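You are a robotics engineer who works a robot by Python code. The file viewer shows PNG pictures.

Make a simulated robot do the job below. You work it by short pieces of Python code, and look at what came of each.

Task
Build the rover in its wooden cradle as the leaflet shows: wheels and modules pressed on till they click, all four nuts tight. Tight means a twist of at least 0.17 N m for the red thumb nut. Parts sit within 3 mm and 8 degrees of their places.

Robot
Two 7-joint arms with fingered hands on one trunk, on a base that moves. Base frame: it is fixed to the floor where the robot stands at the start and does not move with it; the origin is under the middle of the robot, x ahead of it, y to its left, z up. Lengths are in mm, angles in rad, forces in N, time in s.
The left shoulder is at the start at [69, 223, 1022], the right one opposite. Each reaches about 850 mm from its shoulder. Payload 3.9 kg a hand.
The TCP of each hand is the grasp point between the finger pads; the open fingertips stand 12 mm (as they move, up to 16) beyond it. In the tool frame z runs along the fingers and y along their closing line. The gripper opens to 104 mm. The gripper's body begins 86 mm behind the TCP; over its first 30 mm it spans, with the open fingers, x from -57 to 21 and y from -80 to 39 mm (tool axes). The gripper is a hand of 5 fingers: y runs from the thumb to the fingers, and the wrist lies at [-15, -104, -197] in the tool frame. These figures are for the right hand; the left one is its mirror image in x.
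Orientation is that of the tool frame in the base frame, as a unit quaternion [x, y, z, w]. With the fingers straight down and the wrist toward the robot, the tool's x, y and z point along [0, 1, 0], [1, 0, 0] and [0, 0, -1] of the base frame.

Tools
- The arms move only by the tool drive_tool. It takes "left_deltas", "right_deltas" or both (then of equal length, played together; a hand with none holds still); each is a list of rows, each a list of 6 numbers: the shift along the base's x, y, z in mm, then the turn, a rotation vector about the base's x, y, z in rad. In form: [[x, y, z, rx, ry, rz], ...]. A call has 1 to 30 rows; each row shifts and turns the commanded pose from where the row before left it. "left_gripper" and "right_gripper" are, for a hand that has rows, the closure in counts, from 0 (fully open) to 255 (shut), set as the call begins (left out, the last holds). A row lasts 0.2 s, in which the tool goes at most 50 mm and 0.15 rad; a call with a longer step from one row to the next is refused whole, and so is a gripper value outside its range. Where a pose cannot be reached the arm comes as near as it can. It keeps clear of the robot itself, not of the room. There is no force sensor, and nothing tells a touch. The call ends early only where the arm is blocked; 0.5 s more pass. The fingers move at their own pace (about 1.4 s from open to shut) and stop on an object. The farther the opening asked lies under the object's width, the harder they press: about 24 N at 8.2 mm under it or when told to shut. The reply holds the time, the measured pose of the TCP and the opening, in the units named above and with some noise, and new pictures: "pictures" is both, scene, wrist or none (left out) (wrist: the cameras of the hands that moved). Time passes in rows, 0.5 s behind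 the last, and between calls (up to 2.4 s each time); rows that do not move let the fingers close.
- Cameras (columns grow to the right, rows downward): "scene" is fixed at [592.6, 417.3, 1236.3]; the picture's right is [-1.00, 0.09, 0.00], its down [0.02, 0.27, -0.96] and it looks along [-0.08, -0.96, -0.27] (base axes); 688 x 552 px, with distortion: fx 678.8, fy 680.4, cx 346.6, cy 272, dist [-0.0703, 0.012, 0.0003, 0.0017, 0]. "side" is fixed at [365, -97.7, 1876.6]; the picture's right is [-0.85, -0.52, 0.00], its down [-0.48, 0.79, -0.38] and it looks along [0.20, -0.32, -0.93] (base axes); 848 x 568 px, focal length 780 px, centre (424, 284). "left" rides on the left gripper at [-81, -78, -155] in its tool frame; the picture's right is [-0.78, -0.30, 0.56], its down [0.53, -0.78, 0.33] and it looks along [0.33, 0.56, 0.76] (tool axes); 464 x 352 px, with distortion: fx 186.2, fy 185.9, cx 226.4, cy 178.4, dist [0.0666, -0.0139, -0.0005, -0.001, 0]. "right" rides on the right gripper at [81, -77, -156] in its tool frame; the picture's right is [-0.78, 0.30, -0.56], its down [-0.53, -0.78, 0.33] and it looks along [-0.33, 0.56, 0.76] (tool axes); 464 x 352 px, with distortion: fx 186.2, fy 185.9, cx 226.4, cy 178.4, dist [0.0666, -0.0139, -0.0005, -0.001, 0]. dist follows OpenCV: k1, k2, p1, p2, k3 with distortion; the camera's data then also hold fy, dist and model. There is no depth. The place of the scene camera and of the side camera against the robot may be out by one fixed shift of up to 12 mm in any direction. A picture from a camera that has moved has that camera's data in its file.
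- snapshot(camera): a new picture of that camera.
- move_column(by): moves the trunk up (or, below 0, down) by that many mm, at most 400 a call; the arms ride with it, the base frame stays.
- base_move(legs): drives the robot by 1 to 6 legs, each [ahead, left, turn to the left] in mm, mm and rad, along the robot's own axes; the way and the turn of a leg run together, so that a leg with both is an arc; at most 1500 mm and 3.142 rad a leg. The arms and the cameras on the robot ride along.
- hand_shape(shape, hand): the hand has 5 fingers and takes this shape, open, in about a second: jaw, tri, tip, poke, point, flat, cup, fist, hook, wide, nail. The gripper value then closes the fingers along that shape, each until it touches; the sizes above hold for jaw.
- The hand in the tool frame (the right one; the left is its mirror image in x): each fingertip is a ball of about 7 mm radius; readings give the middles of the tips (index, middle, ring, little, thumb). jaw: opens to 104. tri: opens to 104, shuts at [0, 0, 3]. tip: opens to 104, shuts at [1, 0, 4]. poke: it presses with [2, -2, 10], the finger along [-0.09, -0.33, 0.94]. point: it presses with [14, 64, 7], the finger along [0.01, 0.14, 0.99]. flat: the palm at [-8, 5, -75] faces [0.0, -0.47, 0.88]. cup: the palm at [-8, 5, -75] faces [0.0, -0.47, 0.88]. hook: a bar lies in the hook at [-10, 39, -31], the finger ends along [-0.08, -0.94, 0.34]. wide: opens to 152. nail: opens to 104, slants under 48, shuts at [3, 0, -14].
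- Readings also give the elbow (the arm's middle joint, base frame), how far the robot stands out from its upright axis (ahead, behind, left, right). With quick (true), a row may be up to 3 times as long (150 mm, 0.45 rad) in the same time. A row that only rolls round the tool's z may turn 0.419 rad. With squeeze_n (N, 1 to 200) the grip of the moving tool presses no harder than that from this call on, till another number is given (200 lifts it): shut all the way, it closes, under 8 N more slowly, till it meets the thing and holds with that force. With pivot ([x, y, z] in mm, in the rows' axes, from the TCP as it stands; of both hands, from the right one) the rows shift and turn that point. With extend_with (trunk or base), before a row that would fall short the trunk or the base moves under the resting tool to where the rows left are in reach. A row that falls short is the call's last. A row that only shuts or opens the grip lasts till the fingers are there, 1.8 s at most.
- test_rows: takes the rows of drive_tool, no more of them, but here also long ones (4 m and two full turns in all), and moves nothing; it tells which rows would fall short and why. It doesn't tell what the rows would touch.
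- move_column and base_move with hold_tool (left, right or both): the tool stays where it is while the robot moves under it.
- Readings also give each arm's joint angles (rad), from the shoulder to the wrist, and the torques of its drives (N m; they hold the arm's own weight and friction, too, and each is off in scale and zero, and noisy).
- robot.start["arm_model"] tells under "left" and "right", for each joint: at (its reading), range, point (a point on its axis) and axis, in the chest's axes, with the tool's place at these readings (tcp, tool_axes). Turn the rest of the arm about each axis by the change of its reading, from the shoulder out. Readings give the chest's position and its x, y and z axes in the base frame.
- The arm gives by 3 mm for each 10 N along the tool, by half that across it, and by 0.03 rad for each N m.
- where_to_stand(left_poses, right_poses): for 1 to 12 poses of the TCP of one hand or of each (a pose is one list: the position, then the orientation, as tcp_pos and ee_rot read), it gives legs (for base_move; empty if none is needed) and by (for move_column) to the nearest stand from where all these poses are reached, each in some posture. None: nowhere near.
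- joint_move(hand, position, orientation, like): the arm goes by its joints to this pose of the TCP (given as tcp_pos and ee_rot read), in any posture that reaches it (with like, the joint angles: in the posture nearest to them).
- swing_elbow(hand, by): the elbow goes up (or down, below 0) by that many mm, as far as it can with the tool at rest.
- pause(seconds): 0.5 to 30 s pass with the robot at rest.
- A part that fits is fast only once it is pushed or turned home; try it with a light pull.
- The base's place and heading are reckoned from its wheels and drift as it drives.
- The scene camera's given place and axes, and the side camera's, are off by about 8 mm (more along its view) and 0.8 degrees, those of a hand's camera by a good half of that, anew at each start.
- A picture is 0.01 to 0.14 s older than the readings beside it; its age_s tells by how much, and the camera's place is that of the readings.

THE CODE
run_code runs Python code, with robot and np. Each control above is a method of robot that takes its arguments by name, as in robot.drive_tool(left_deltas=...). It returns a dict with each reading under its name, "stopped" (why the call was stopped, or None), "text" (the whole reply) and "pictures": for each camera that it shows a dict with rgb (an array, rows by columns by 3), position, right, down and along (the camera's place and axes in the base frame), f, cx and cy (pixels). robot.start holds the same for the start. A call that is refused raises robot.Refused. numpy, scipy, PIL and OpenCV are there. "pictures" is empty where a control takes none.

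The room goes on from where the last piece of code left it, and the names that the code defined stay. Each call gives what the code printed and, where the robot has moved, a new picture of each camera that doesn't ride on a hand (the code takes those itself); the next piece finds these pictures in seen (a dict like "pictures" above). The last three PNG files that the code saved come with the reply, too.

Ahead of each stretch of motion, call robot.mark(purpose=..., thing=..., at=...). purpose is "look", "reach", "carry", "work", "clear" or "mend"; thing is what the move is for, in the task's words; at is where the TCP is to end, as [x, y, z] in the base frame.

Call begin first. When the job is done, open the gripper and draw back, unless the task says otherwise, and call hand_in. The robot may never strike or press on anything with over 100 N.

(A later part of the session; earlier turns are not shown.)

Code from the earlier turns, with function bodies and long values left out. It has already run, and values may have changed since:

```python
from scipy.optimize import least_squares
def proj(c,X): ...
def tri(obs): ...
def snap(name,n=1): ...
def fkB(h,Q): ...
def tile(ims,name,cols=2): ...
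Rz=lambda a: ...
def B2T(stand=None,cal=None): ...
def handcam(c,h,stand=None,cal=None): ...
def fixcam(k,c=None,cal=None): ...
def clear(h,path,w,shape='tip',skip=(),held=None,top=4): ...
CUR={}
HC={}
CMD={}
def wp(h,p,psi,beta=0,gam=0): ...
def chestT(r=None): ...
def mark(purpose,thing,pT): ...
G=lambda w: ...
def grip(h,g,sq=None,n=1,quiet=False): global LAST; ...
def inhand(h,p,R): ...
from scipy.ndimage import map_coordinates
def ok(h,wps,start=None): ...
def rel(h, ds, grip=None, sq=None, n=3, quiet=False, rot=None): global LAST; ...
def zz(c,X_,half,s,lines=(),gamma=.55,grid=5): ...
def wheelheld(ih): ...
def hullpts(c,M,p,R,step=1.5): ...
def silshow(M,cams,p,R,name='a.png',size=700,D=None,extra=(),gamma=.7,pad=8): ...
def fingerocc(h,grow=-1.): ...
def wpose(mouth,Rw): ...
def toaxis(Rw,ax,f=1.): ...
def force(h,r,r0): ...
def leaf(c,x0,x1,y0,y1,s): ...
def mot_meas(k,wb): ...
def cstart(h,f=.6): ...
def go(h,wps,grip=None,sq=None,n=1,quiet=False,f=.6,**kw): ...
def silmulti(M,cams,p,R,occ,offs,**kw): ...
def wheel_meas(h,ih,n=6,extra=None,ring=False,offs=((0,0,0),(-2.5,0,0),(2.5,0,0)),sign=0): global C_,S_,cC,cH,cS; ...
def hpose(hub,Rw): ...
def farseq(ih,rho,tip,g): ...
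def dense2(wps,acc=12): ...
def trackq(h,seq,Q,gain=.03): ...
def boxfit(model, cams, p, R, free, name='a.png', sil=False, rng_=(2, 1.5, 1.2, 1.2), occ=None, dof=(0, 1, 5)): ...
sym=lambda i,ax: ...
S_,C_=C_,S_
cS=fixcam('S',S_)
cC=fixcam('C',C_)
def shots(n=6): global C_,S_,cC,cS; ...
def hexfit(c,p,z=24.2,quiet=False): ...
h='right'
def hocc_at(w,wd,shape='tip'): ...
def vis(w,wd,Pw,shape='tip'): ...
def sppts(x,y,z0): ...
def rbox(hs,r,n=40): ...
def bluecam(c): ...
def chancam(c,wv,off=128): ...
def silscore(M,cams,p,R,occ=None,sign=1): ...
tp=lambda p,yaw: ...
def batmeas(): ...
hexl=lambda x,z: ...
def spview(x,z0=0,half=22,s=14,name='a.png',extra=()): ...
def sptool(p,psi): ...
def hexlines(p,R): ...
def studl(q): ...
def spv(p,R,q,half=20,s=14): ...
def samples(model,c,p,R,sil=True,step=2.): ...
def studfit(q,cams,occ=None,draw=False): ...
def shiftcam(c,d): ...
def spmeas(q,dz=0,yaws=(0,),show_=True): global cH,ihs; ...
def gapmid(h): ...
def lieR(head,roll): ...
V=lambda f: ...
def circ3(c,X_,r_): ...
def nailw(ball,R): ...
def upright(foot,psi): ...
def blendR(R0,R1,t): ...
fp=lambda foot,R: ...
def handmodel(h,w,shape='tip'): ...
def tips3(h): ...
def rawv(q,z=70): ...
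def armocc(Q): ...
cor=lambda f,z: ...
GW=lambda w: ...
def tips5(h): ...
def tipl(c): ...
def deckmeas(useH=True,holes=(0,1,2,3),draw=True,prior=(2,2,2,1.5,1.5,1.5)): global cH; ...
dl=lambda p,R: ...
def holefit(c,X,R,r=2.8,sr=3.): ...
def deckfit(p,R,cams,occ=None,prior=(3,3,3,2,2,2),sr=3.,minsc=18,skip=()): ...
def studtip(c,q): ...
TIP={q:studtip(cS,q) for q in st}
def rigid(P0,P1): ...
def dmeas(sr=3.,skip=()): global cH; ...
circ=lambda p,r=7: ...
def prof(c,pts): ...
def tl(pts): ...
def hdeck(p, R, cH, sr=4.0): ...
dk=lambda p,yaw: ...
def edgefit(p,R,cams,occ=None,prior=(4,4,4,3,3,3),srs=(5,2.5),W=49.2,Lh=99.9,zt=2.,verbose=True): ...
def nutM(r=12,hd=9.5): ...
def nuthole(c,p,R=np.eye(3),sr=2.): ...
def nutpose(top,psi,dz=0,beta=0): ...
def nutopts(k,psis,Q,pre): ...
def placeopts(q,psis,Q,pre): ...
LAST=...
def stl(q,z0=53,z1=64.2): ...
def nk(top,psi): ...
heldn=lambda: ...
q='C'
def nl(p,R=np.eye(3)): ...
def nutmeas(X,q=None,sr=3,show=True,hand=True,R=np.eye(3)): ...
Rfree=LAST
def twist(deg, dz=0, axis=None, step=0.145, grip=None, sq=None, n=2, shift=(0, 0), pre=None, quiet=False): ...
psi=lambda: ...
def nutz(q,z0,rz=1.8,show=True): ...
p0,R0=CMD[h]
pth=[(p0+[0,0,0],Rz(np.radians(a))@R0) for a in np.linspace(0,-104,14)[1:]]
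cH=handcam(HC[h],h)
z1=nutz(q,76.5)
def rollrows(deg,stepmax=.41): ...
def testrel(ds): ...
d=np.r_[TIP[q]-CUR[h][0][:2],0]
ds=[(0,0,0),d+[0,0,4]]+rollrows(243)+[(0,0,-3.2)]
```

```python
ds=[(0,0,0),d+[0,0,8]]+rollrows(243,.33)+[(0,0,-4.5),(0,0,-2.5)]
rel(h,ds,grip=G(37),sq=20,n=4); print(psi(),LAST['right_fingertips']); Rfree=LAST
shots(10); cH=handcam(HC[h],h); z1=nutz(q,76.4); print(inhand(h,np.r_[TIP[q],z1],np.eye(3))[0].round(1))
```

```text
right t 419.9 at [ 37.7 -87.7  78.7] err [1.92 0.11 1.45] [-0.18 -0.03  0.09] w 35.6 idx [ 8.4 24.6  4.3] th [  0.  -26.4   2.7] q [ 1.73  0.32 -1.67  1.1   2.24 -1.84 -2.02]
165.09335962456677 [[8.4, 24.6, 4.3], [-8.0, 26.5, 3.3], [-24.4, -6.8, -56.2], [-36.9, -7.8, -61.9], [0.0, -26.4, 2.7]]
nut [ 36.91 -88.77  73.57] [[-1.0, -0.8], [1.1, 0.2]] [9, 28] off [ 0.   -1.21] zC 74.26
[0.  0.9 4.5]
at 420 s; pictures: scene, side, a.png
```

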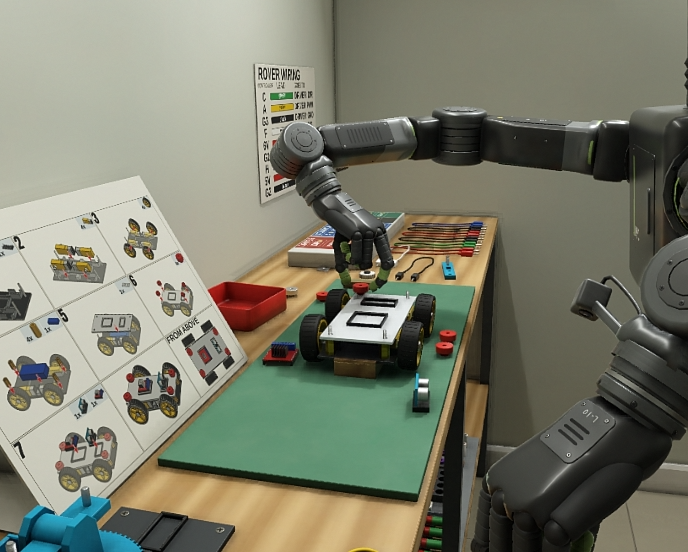

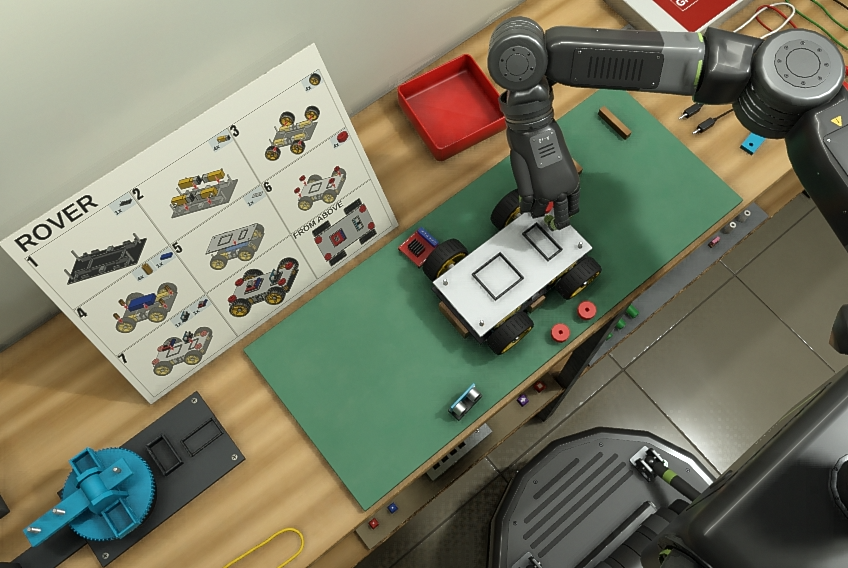

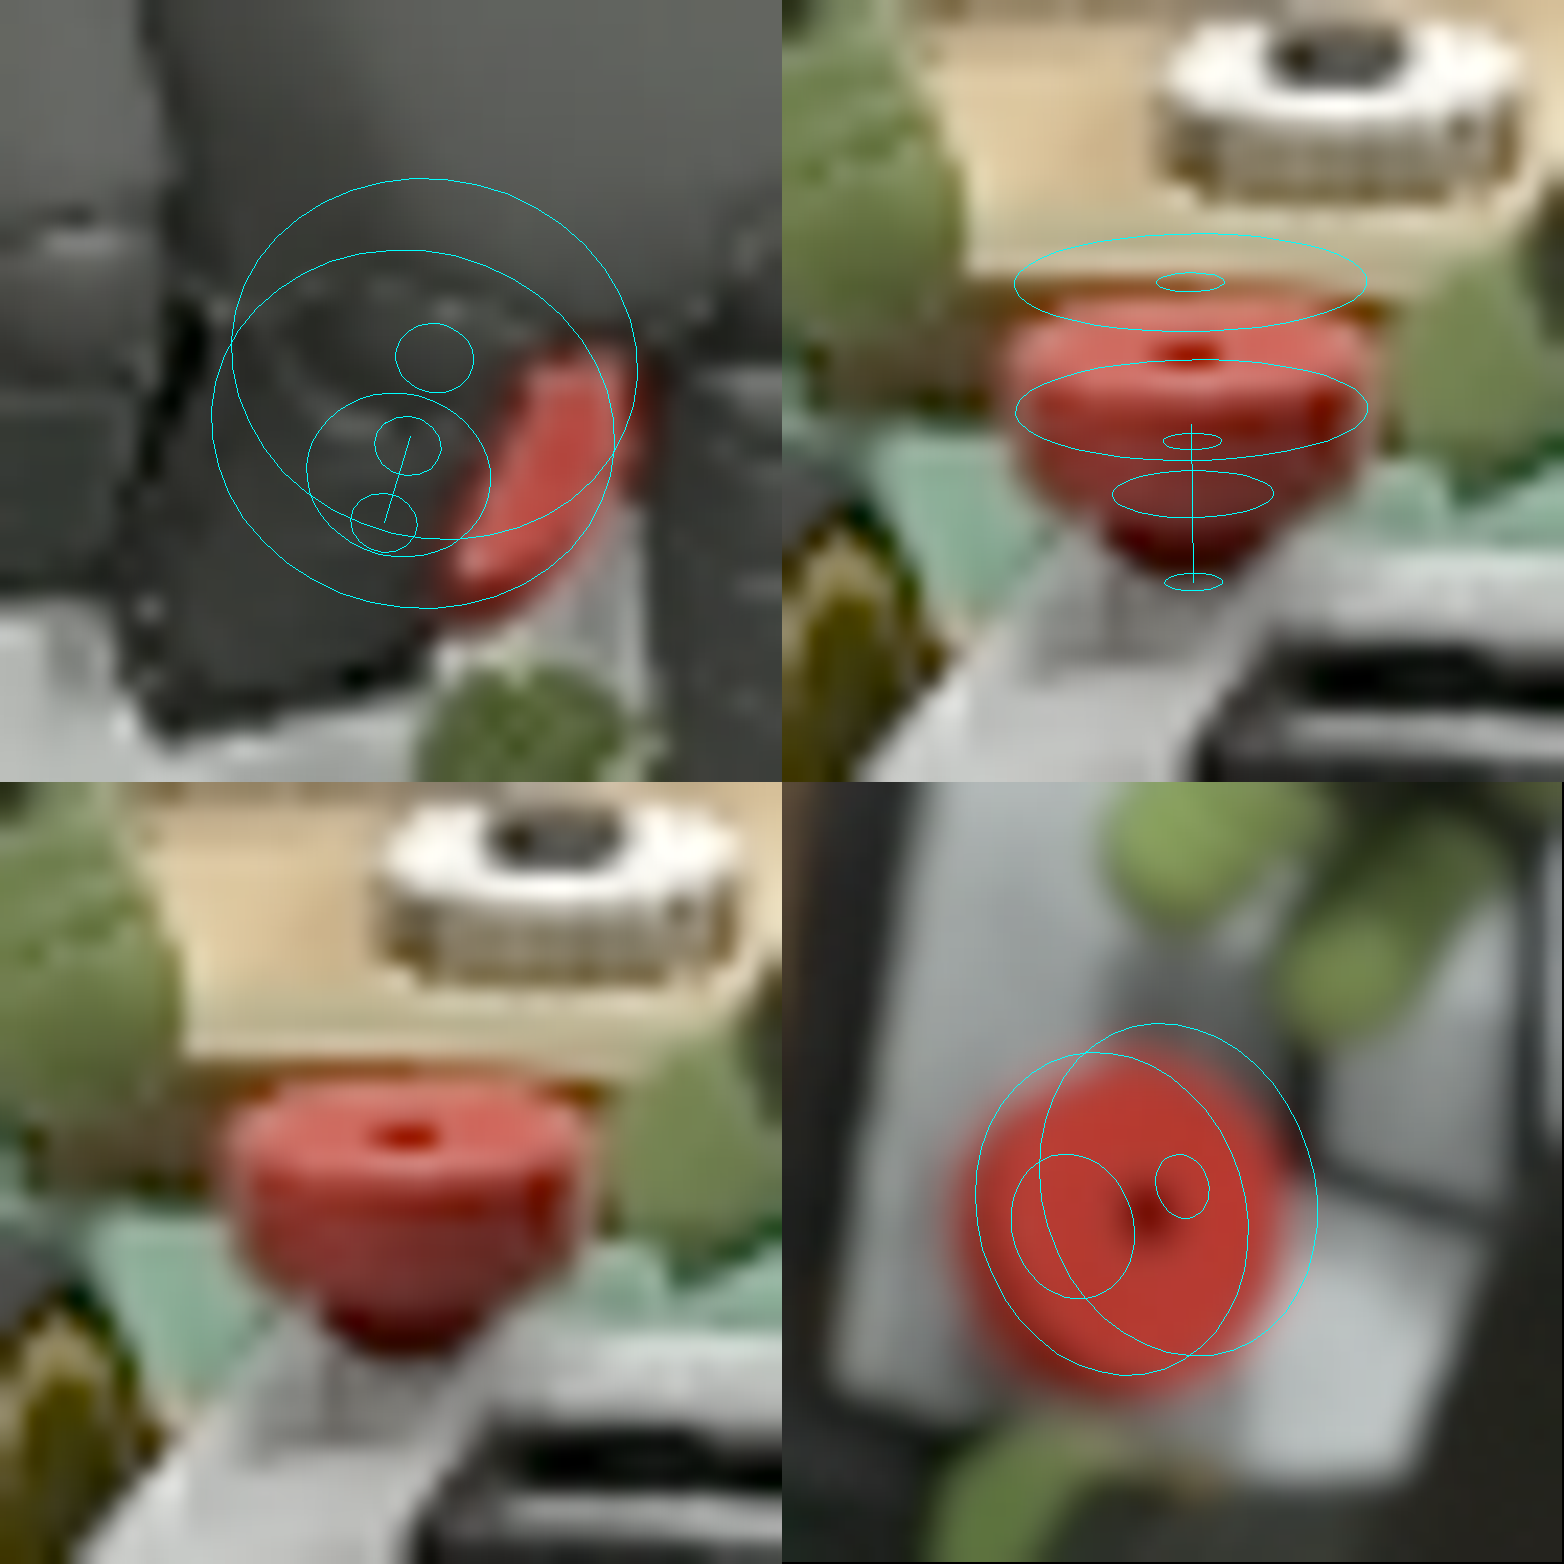

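```python
z1=nutz(q,69.2)
for zt in (68.5,70,72):
    print(zt,[(ps,clear(h,[wp(h,(*TIP[q],zt),ps)],21,'tri',skip=('n2','mat','table','studC','sp1'),top=1)[0][0],clear(h,[wp(h,(*TIP[q],zt),ps)],32,'tri',skip=('n2','mat','table','studC','sp1'),top=1)[0][0]) for ps in (185,175,165,150,120,100,90,80,70,40,0,-20,-30,-40)])
```

```text
nut [ 37.34 -86.53  69.62] [[0.3, 0.2], [-0.3, -0.1]] [10, 75] off [0.43 1.02] zC 69.24
68.5 [(185, -1.9, -2.2), (175, 0.0, 0.3), (165, 2.1, 3.0), (150, 2.0, 0.4), (120, 4.3, 2.2), (100, 3.3, 0.7), (90, 1.2, 0.8), (80, -2.7, -3.3), (70, -5.2, -5.9), (40, -4.1, -6.0), (0, -5.1, -5.1), (-20, -1.6, -0.4), (-30, 0.6, 2.4), (-40, 2.8, 3.8)]
70 [(185, -0.7, -1.0), (175, 1.2, 1.5), (165, 3.2, 4.1), (150, 3.1, 1.7), (120, 5.7, 3.3), (100, 4.4, 2.1), (90, 1.4, 1.4), (80, -1.9, -2.5), (70, -4.0, -5.9), (40, -2.8, -4.7), (0, -3.8, -3.8), (-20, -0.4, 0.8), (-30, 1.7, 3.5), (-40, 3.9, 4.9)]
72 [(185, 1.0, 0.7), (175, 2.8, 3.0), (165, 4.7, 5.6), (150, 4.8, 3.6), (120, 7.0, 4.9), (100, 4.6, 4.1), (90, 1.4, 1.4), (80, -1.4, -2.5), (70, -3.5, -5.8), (40, -1.2, -2.9), (0, -2.0, -2.0), (-20, 1.3, 2.4), (-30, 3.2, 5.0), (-40, 5.4, 6.5)]
at 420 s; pictures: a.png
```

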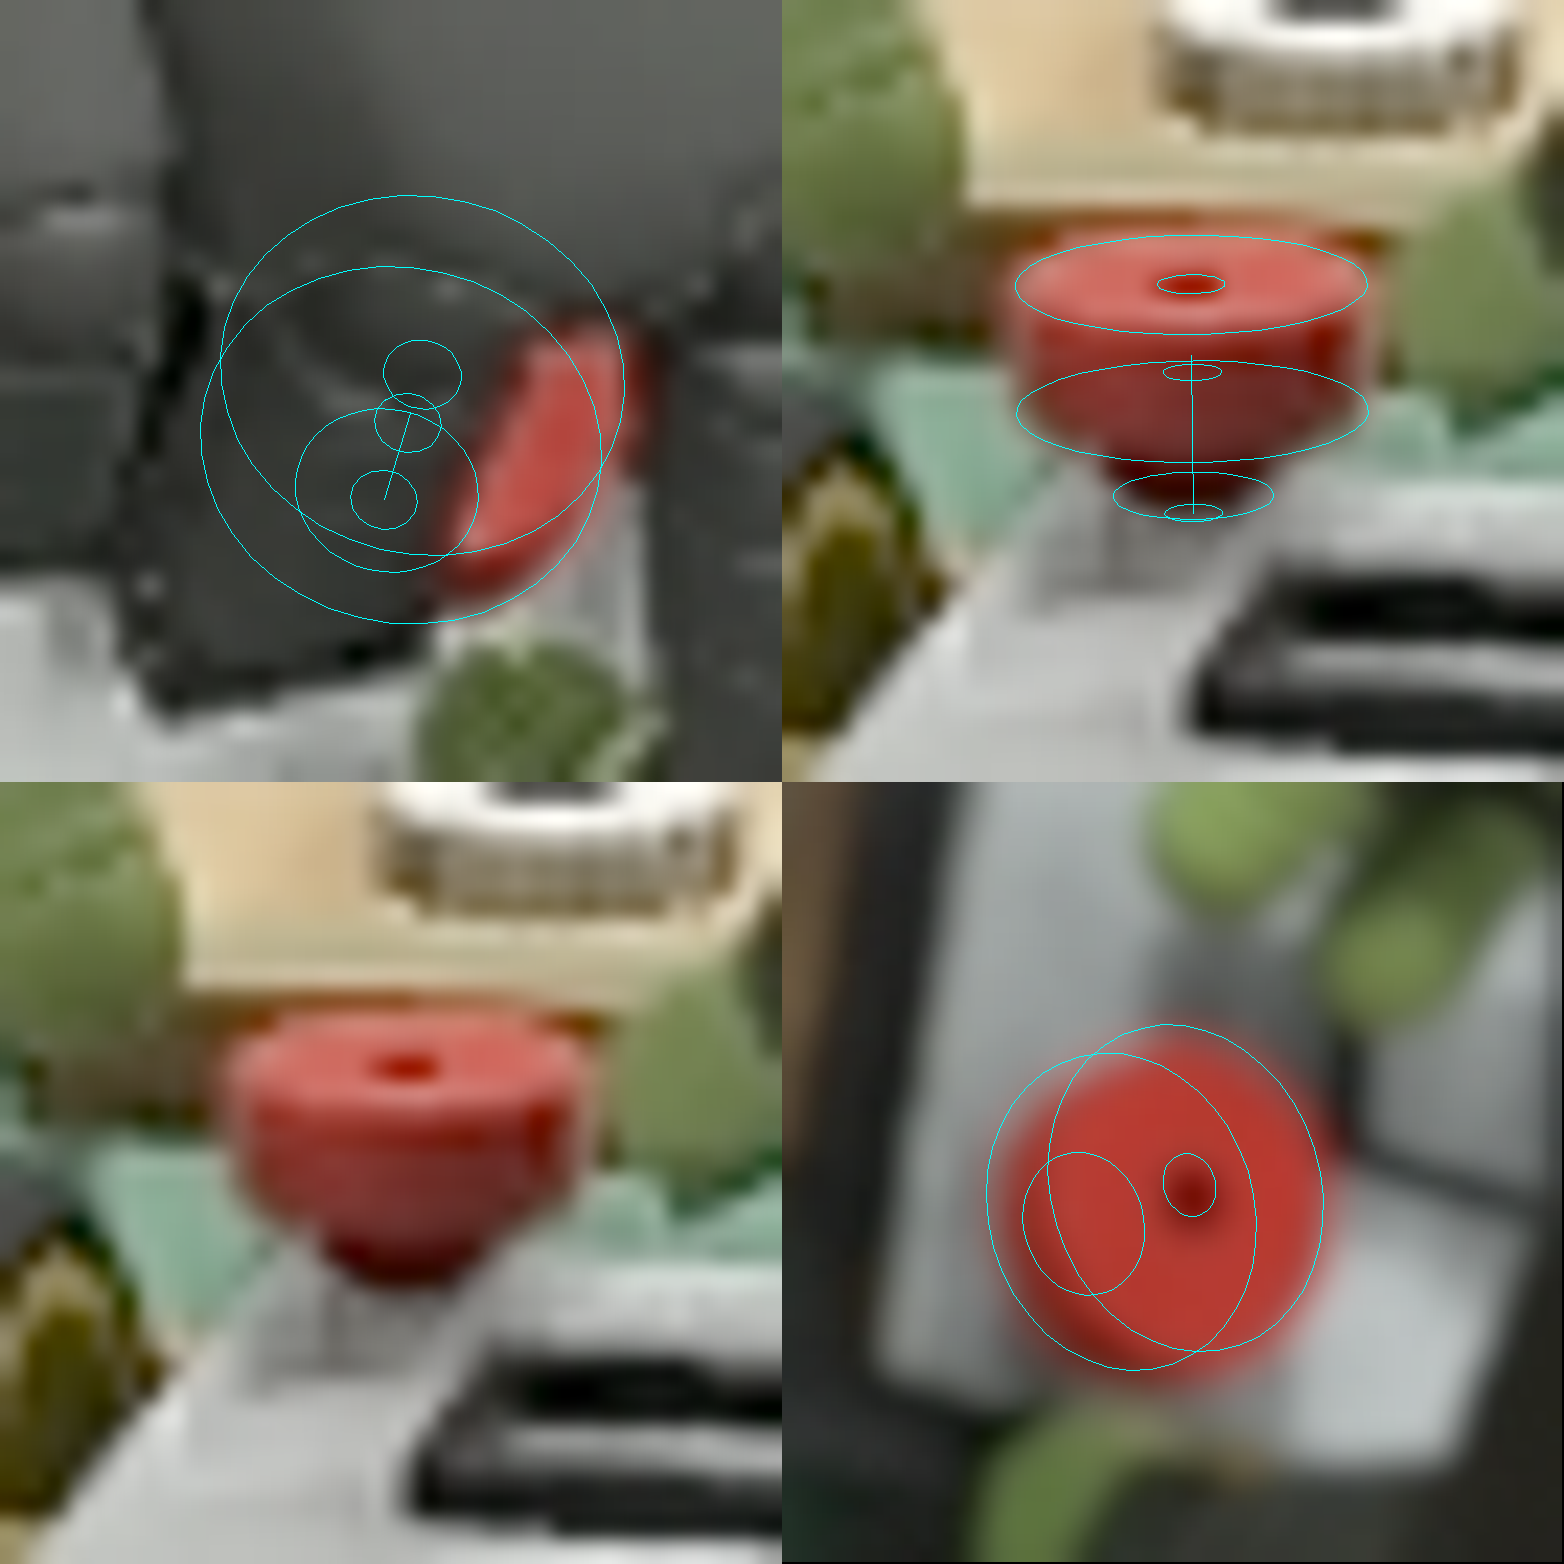

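```python
def wrench(r,r0,at):
    qq=np.array(r[h+'_joint angles']); cp,cR=chestT(r); pp,RR,ps,axs=fkB(h,qq[None]); A_=axs[0]@cR.T; P_=ps[0]@cR.T+cp
    J=np.c_[np.cross(A_,np.array(at)-P_)/1000,A_]; dt=np.array(r[h+'_joint torques'])-np.array(r0[h+'_joint torques']); return J,dt
J,_=wrench(LAST,LAST,CUR[h][0]); print(J.round(3))
mark('work','red thumb nut',np.r_[TIP[q],69.3])
rel(h,[(0,0,-5.5),(0,0,-3.9)],n=1); R_open=LAST
grip(h,255,200); print(LAST['right_fingertips'],LAST['right_joint torques'],R_open['right_joint torques'])
rel(h,rollrows(-74,.22),n=4); print(psi(),LAST['right_fingertips'],LAST['right_joint torques']); ST=[LAST]
shots(10); cH=handcam(HC[h],h); X=np.r_[TIP[q],69]
tile([zz(cS,X,22,18,lines=nl(X),gamma=.7,grid=0),zz(cC,X,22,18,lines=nl(X),gamma=.6,grid=0),zz(cH,X,33,12,lines=nl(X)+tipl(cH),gamma=.7,grid=0)],'a.png')
```

```text
[[ 0.18  0.    0.45  0.01 -1.    0.  ]
 [ 0.13 -0.43  0.01  0.08 -0.   -1.  ]
 [ 0.05  0.21  0.26  0.95 -0.31  0.07]
 [-0.23  0.12 -0.02 -0.04  0.1   0.99]
 [-0.14  0.14  0.08  0.71  0.71 -0.04]
 [ 0.13  0.17 -0.06  0.58 -0.61 -0.53]
 [-0.02 -0.03  0.01 -0.58  0.15 -0.8 ]]
right t 420.6 at [ 36.3 -87.6  68.2] err [0.46 0.22 0.35] [-0.19  0.1   0.1 ] w 35.6 idx [ 8.4 24.6  4.3] th [  0.  -26.4   2.7] q [ 1.71  0.32 -1.67  1.1   2.22 -1.83 -2.03]
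right t 422.4 at [ 36.2 -88.5  67.8] err [ 0.42 -0.66 -0.11] [-0.15  0.07  0.07] w 13.6 idx [ 8.5 12.5  3.8] th [  1.2 -16.5   2.7] q [ 1.71  0.32 -1.67  1.1   2.22 -1.83 -2.03]
[[8.5, 12.5, 3.8], [-9.9, 14.2, 4.5], [-24.8, -6.7, -61.9], [-35.4, -7.7, -68.2], [1.2, -16.5, 2.7]] [16.37, -0.21, 5.58, 0.22, 0.68, -0.25, -0.1] [16.13, 1.17, 5.2, 0.14, 0.36, -0.27, -0.1]
right t 424.2 at [ 34.4 -88.1  68.2] err [-1.41 -0.33  0.31] [ 0.2   0.14 -0.16] w 12.0 idx [10.2 11.   4.6] th [ -1.3 -15.7   3. ] q [ 1.82  0.72 -1.8   1.66  2.15 -0.97 -0.84]
90.83761610344236 [[10.2, 11.0, 4.6], [-11.1, 15.6, 2.7], [-25.1, -3.7, -66.2], [-36.6, -4.5, -70.7], [-1.3, -15.7, 3.0]] [16.03, 1.2, 7.23, -1.94, -0.11, 0.92, -0.16]
at 424 s; pictures: scene, side, a.png
```

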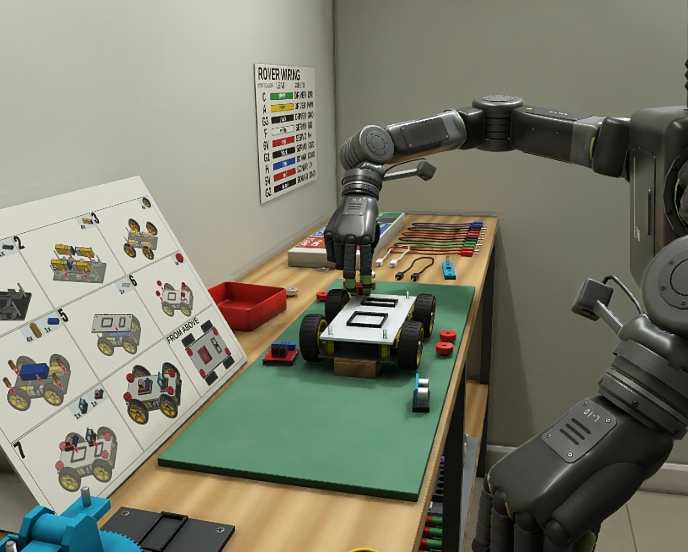

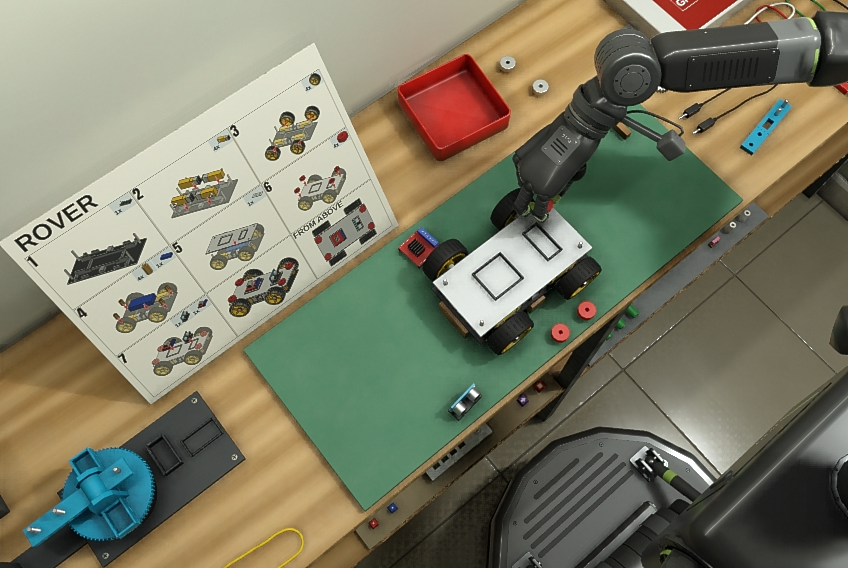

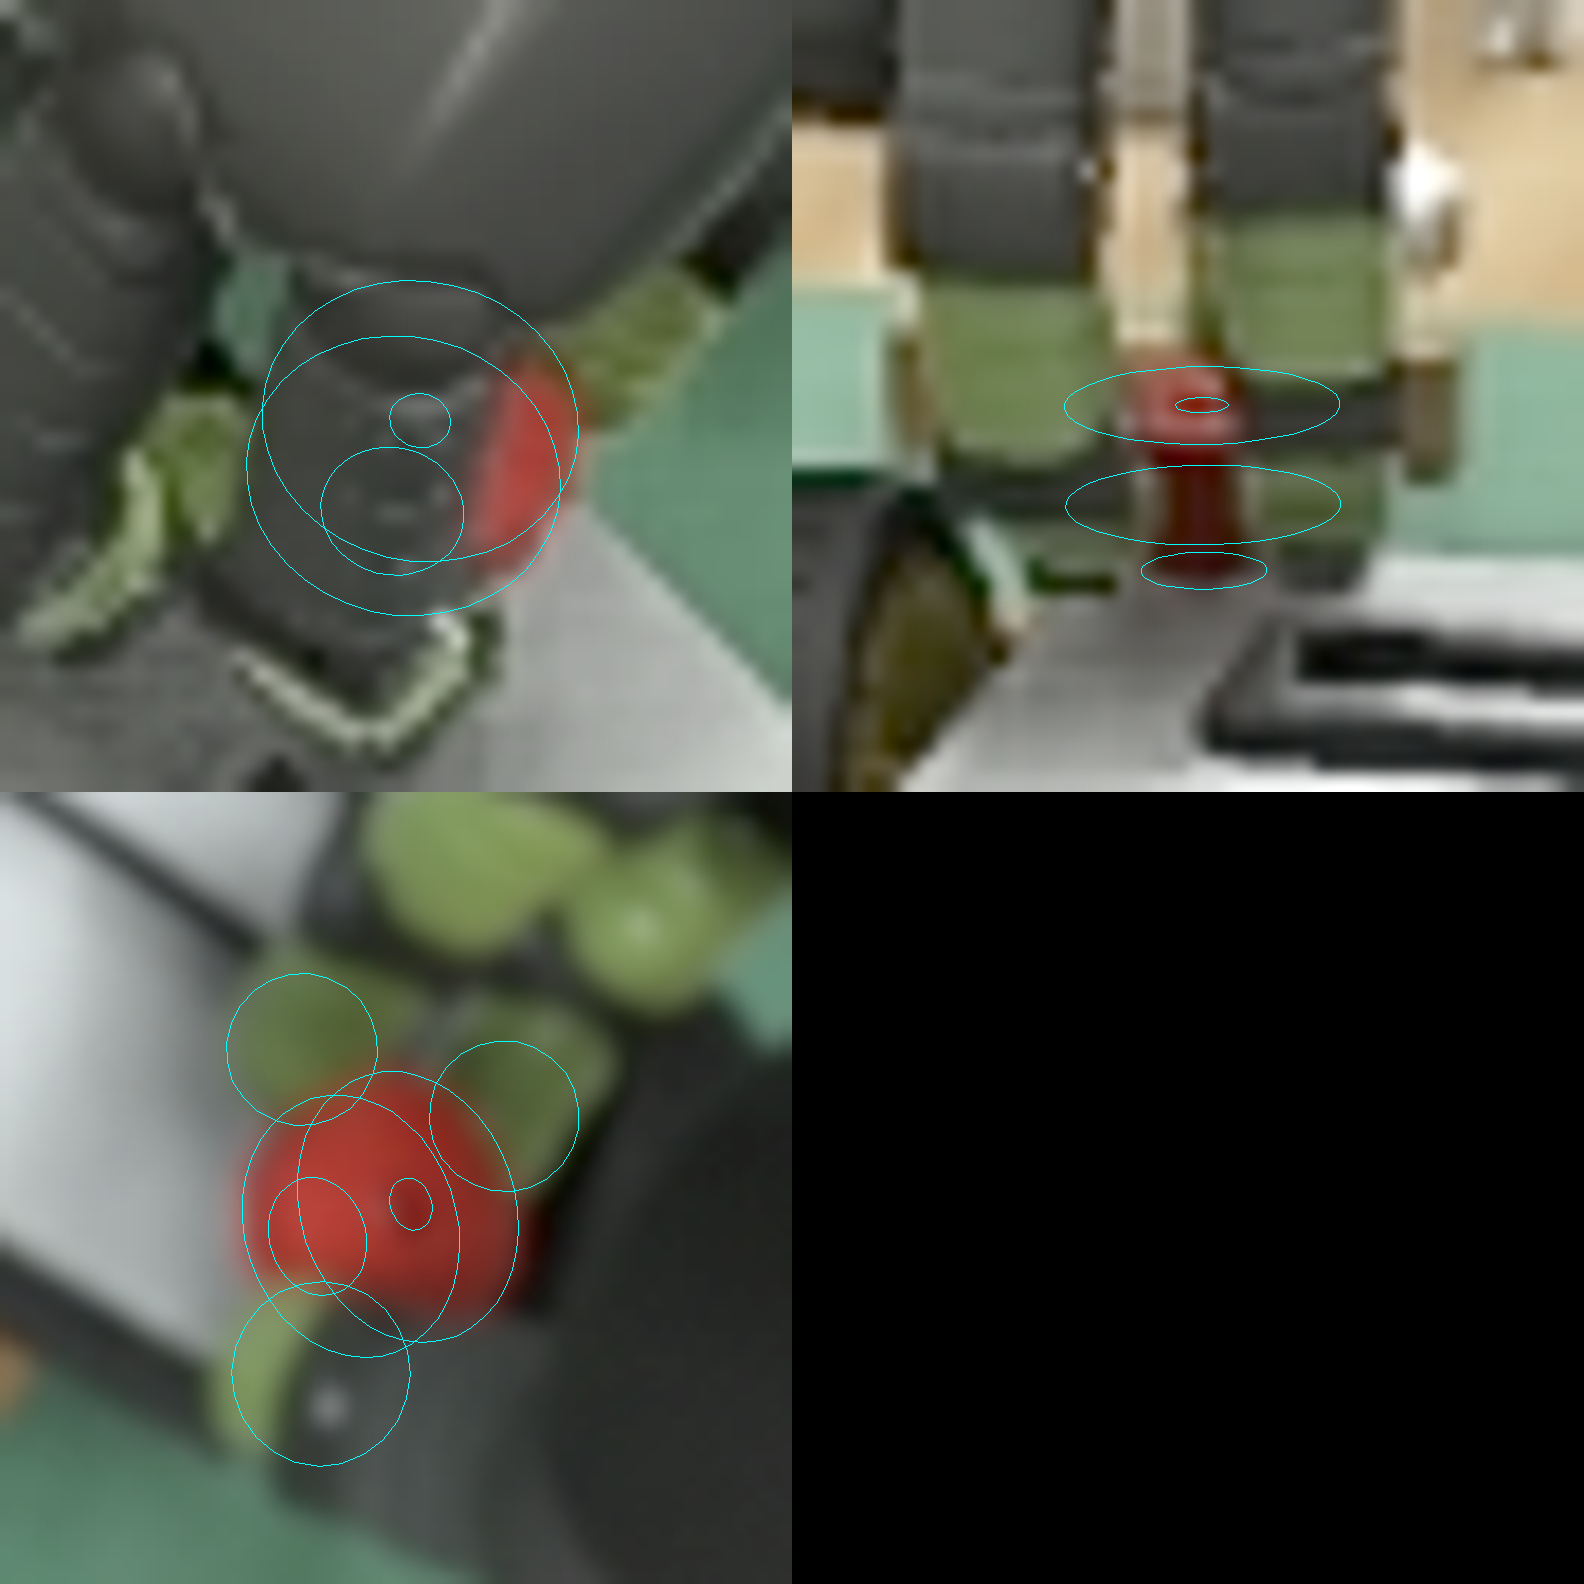

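```python
def zhole(q,z0,n=24):
    c=fixcam('C',snap('scene',n)); uv,s=nuthole(c,np.r_[TIP[q],z0],sr=1.3); zs=np.arange(z0-4,z0+4,.01)
    P=proj(c,np.c_[np.tile(TIP[q],(len(zs),1)),zs]); i=np.abs(P[:,1]-uv[1]).argmin(); return round(zs[i],2),round(float(uv[0]-P[i,0]),2),int(s),c
Cprev=cC
rel(h,[(0,0,0),(1.2,.5,1.0)]+rollrows(77,.36),grip=G(33),sq=200,n=3); print(psi(),LAST['right_fingertips'],LAST['right_joint torques'])
z_,du,s_,cz=zhole(q,69); print(z_,du,s_); ZI=[cz]
shots(6); cH=handcam(HC[h],h); X=np.r_[TIP[q],z_]
tile([zz(cz,X-[0,0,8],17,23,lines=nl(X),gamma=.6,grid=0),zz(cH,X,33,12,lines=nl(X)+tipl(cH),gamma=.7,grid=0)],'a.png')
```

```text
right t 426.9 at [ 38.1 -87.   68.7] err [ 1.14  0.37 -0.16] [0.08 0.12 0.14] w 34.9 idx [ 8.  23.7  3.8] th [ -0.1 -23.9   3.2] q [ 1.74  0.31 -1.69  1.1   2.23 -1.85 -2.08]
168.14381084330088 [[8.0, 23.7, 3.8], [-8.9, 24.5, 3.5], [-24.2, -6.7, -55.4], [-37.3, -7.8, -62.3], [-0.1, -23.9, 3.2]] [15.86, 0.92, 5.35, 0.04, 0.35, -0.27, -0.01]
69.19 -0.05 74
at 427 s; pictures: scene, side, a.png
```

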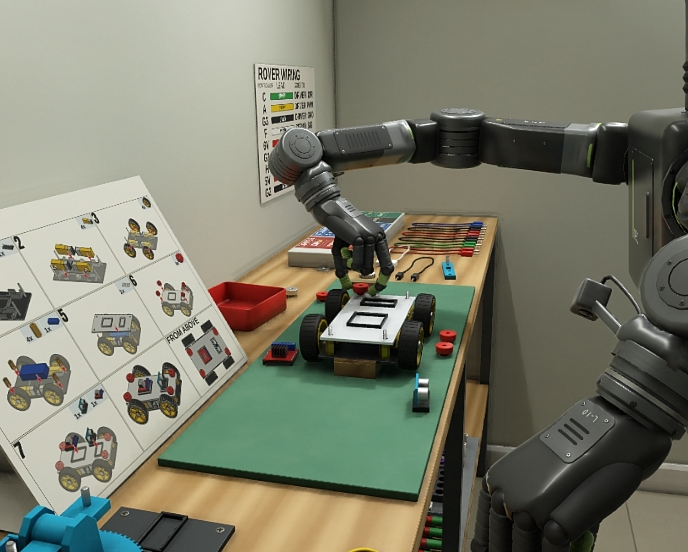

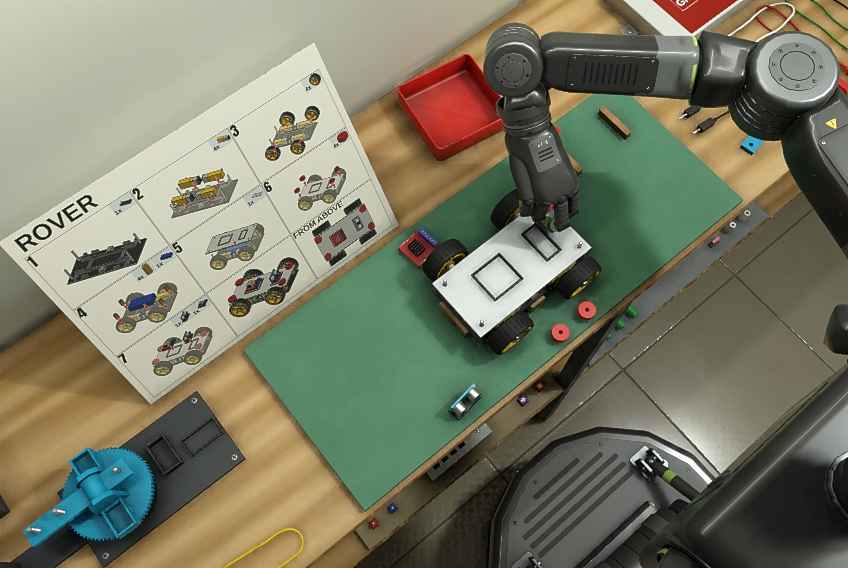

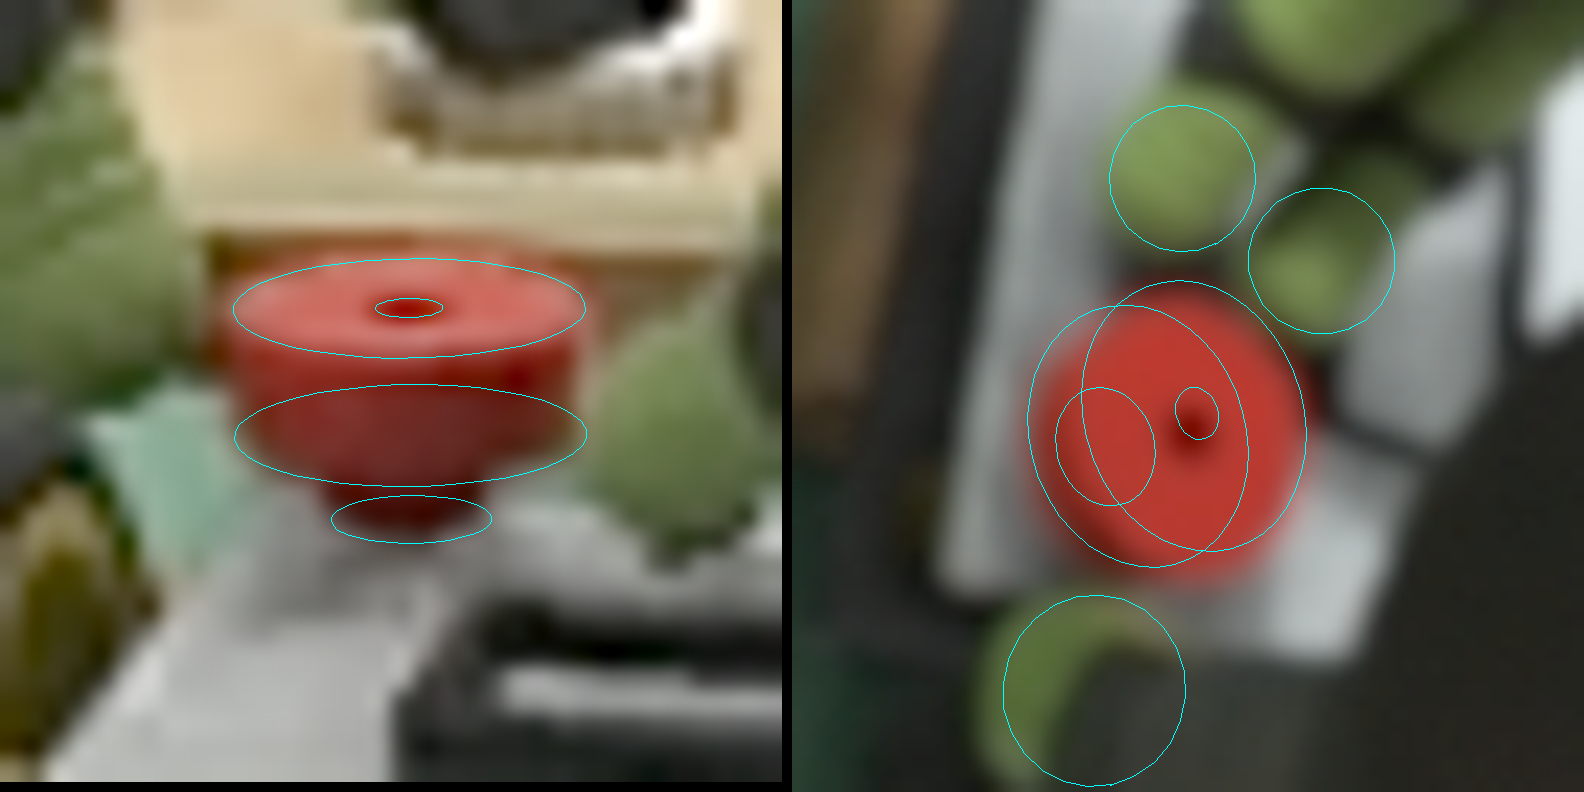

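```python
def patchshift(c0,c1,X,w=5,hh=(2.5,4)):
    uv=proj(c0,X)[0]; xs=uv[0]+np.arange(-w,w+.1,.5); ys=uv[1]+np.arange(-hh[0],hh[1]+.1,.5); GX,GY=np.meshgrid(xs,ys)
    g=lambda c,dx,dy:map_coordinates(c['rgb'].astype(float)@[.3,.6,.1],[GY+dy,GX+dx],order=3)
    a=g(c0,0,0); s=least_squares(lambda x:(g(c1,x[0],x[1])*x[2]+x[3]-a).ravel(),[0,0,1,0],diff_step=None)
    k=abs(proj(c0,X+[0,0,1])[0][1]-uv[1]); return round(-s.x[1]/k,3),round(s.x[0]/k,2)
def stroke(deg,pre=()):
    rel(h,[(0,0,0)]+list(pre)+rollrows(-deg,.33),grip=255,sq=200,n=1,quiet=True); ST.append(LAST); ft=np.array(LAST['right_fingertips'])[[0,1,4]]
    print('t',LAST['time_s'],'psi %.1f'%psi(),CUR[h][0].round(1),'tips',ft.tolist(),'tq',LAST['right_joint torques'],'w',LAST['right_width'])
def back(deg,d=(0,0,0)):
    rel(h,[(0,0,0)]+([d] if np.any(d) else [])+rollrows(deg,.41),grip=G(33),sq=200,n=1,quiet=True)
    z_,du,s_,cz=zhole(q,69); ZI.append(cz); print('   back psi %.1f'%psi(),CUR[h][0].round(1),'z',z_,du,s_,'dz',patchshift(ZI[0],cz,np.r_[TIP[q],69]),'tq',LAST['right_joint torques'])
print('earlier',patchshift(ZI[0],fixcam('C',C_),np.r_[TIP[q],69]))
for i in range(2):
    stroke(79); back(79)
```

```text
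earlier (np.float64(-0.005), np.float64(-0.01))
t 429.4 psi 89.1 [ 38.3 -87.6  69.7] tips [[8.0, 13.4, 2.6], [-8.5, 14.5, 3.6], [0.0, -15.9, 2.2]] tq [14.18, 0.75, 7.11, -1.1, 0.32, 0.51, -0.01] w 15.1
   back psi 168.3 [ 38.4 -86.7  70. ] z 69.12 0.03 73 dz (np.float64(-0.074), np.float64(-0.12)) tq [16.42, 0.4, 5.09, -0.52, 0.31, -0.39, -0.01]
t 434.7 psi 89.2 [ 37.8 -88.8  69.5] tips [[8.8, 14.7, 2.6], [-7.8, 13.4, 4.3], [-0.3, -15.6, 1.8]] tq [14.87, 0.21, 7.35, -1.88, 0.26, 0.46, -0.08] w 16.0
   back psi 168.1 [ 37.8 -86.4  69.6] z 69.1 0.25 71 dz (np.float64(-0.057), np.float64(0.37)) tq [16.7, 1.05, 5.06, -0.41, 0.34, -0.36, -0.06]
at 437 s; pictures: scene, side
```

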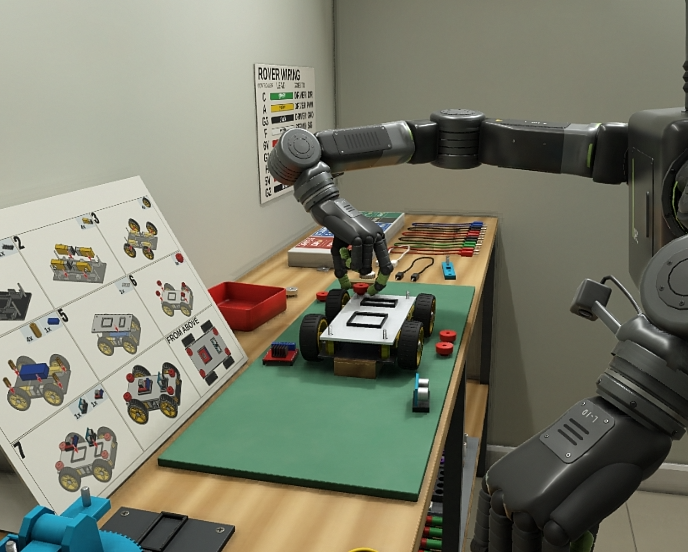

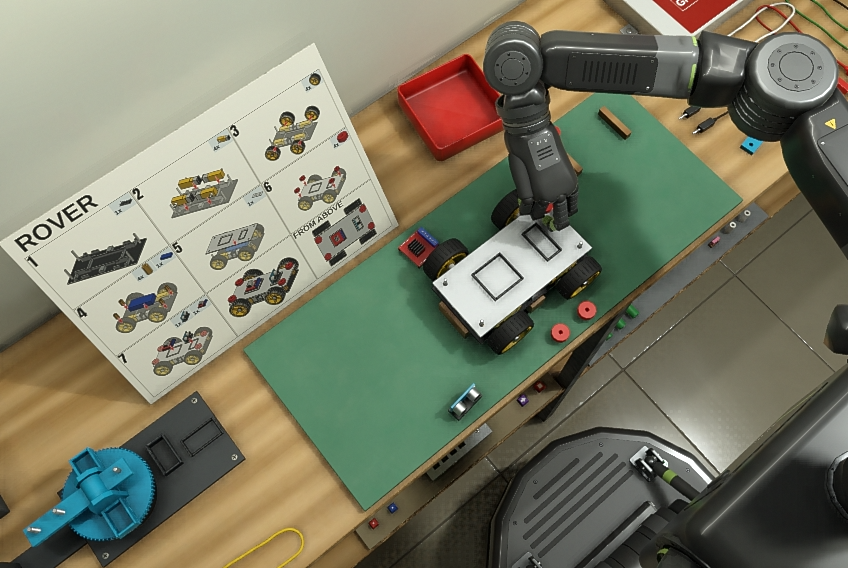

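```python
Rfree=LAST
rel(h,[(-.8,-.5,-1.2),(0,0,0)],grip=255,sq=200,n=1); print(LAST['right_fingertips'])
rel(h,[(0,0,-1.6)]+rollrows(-79,.3),n=3); ST.append(LAST); print(psi(),LAST['right_fingertips'],LAST['right_joint torques'])
Ca=fixcam('C',snap('scene',16)); Ha=HC[h]; Ra=LAST
rel(h,[(0,0,2.2),(0,0,2.2)],n=3); print(LAST['right_fingertips'],LAST['right_joint torques'],force(h,LAST,Ra))
Cb=fixcam('C',snap('scene',16)); X=np.r_[TIP[q],69.1]
tile([zz(c,X-[0,0,8],17,23,lines=nl(X),gamma=.6,grid=0) for c in (Ca,Cb)],'a.png')
```

```text
right t 437.9 at [ 37.5 -87.6  66.4] err [ 1.27  0.18 -1.32] [-0.28  0.11 -0.09] w 19.3 idx [ 9.7 15.1  5.4] th [  0.  -18.3   2.8] q [ 1.73  0.31 -1.69  1.09  2.23 -1.86 -2.08]
[[9.7, 15.1, 5.4], [-7.5, 15.6, 3.2], [-24.7, -7.2, -55.9], [-35.5, -8.0, -62.0], [0.0, -18.3, 2.8]]
right t 439.8 at [ 35.6 -88.7  66.3] err [-0.59 -0.84  0.23] [ 0.17  0.24 -0.23] w 13.8 idx [10.1 12.   3.8] th [ -1.3 -15.1   1.5] q [ 1.84  0.73 -1.81  1.67  2.14 -0.94 -0.8 ]
88.7718826626518 [[10.1, 12.0, 3.8], [-8.7, 14.8, 2.7], [-25.2, -4.0, -65.4], [-36.6, -6.3, -69.4], [-1.3, -15.1, 1.5]] [13.45, 0.58, 6.48, -1.53, -0.15, 0.91, -0.15]
right t 440.6 at [ 35.2 -87.8  68.4] err [-0.96  0.05 -2.07] [ 0.13  0.41 -0.1 ] w 13.7 idx [10.1 12.   3.8] th [ -0.3 -16.    2.7] q [ 1.84  0.73 -1.81  1.67  2.14 -0.95 -0.8 ]
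[[10.1, 12.0, 3.8], [-8.7, 14.8, 2.7], [-25.2, -4.0, -65.4], [-36.6, -6.3, -69.4], [-0.3, -16.0, 2.7]] [16.39, 0.41, 8.12, -2.29, 0.16, 0.96, -0.11] (array([-0.3, -1.2,  5.8]), array([ 0.45, -0.73, -0.33, -0.44, -0.02, -0.1 , -0.01]))
at 441 s; pictures: scene, side, a.png
```

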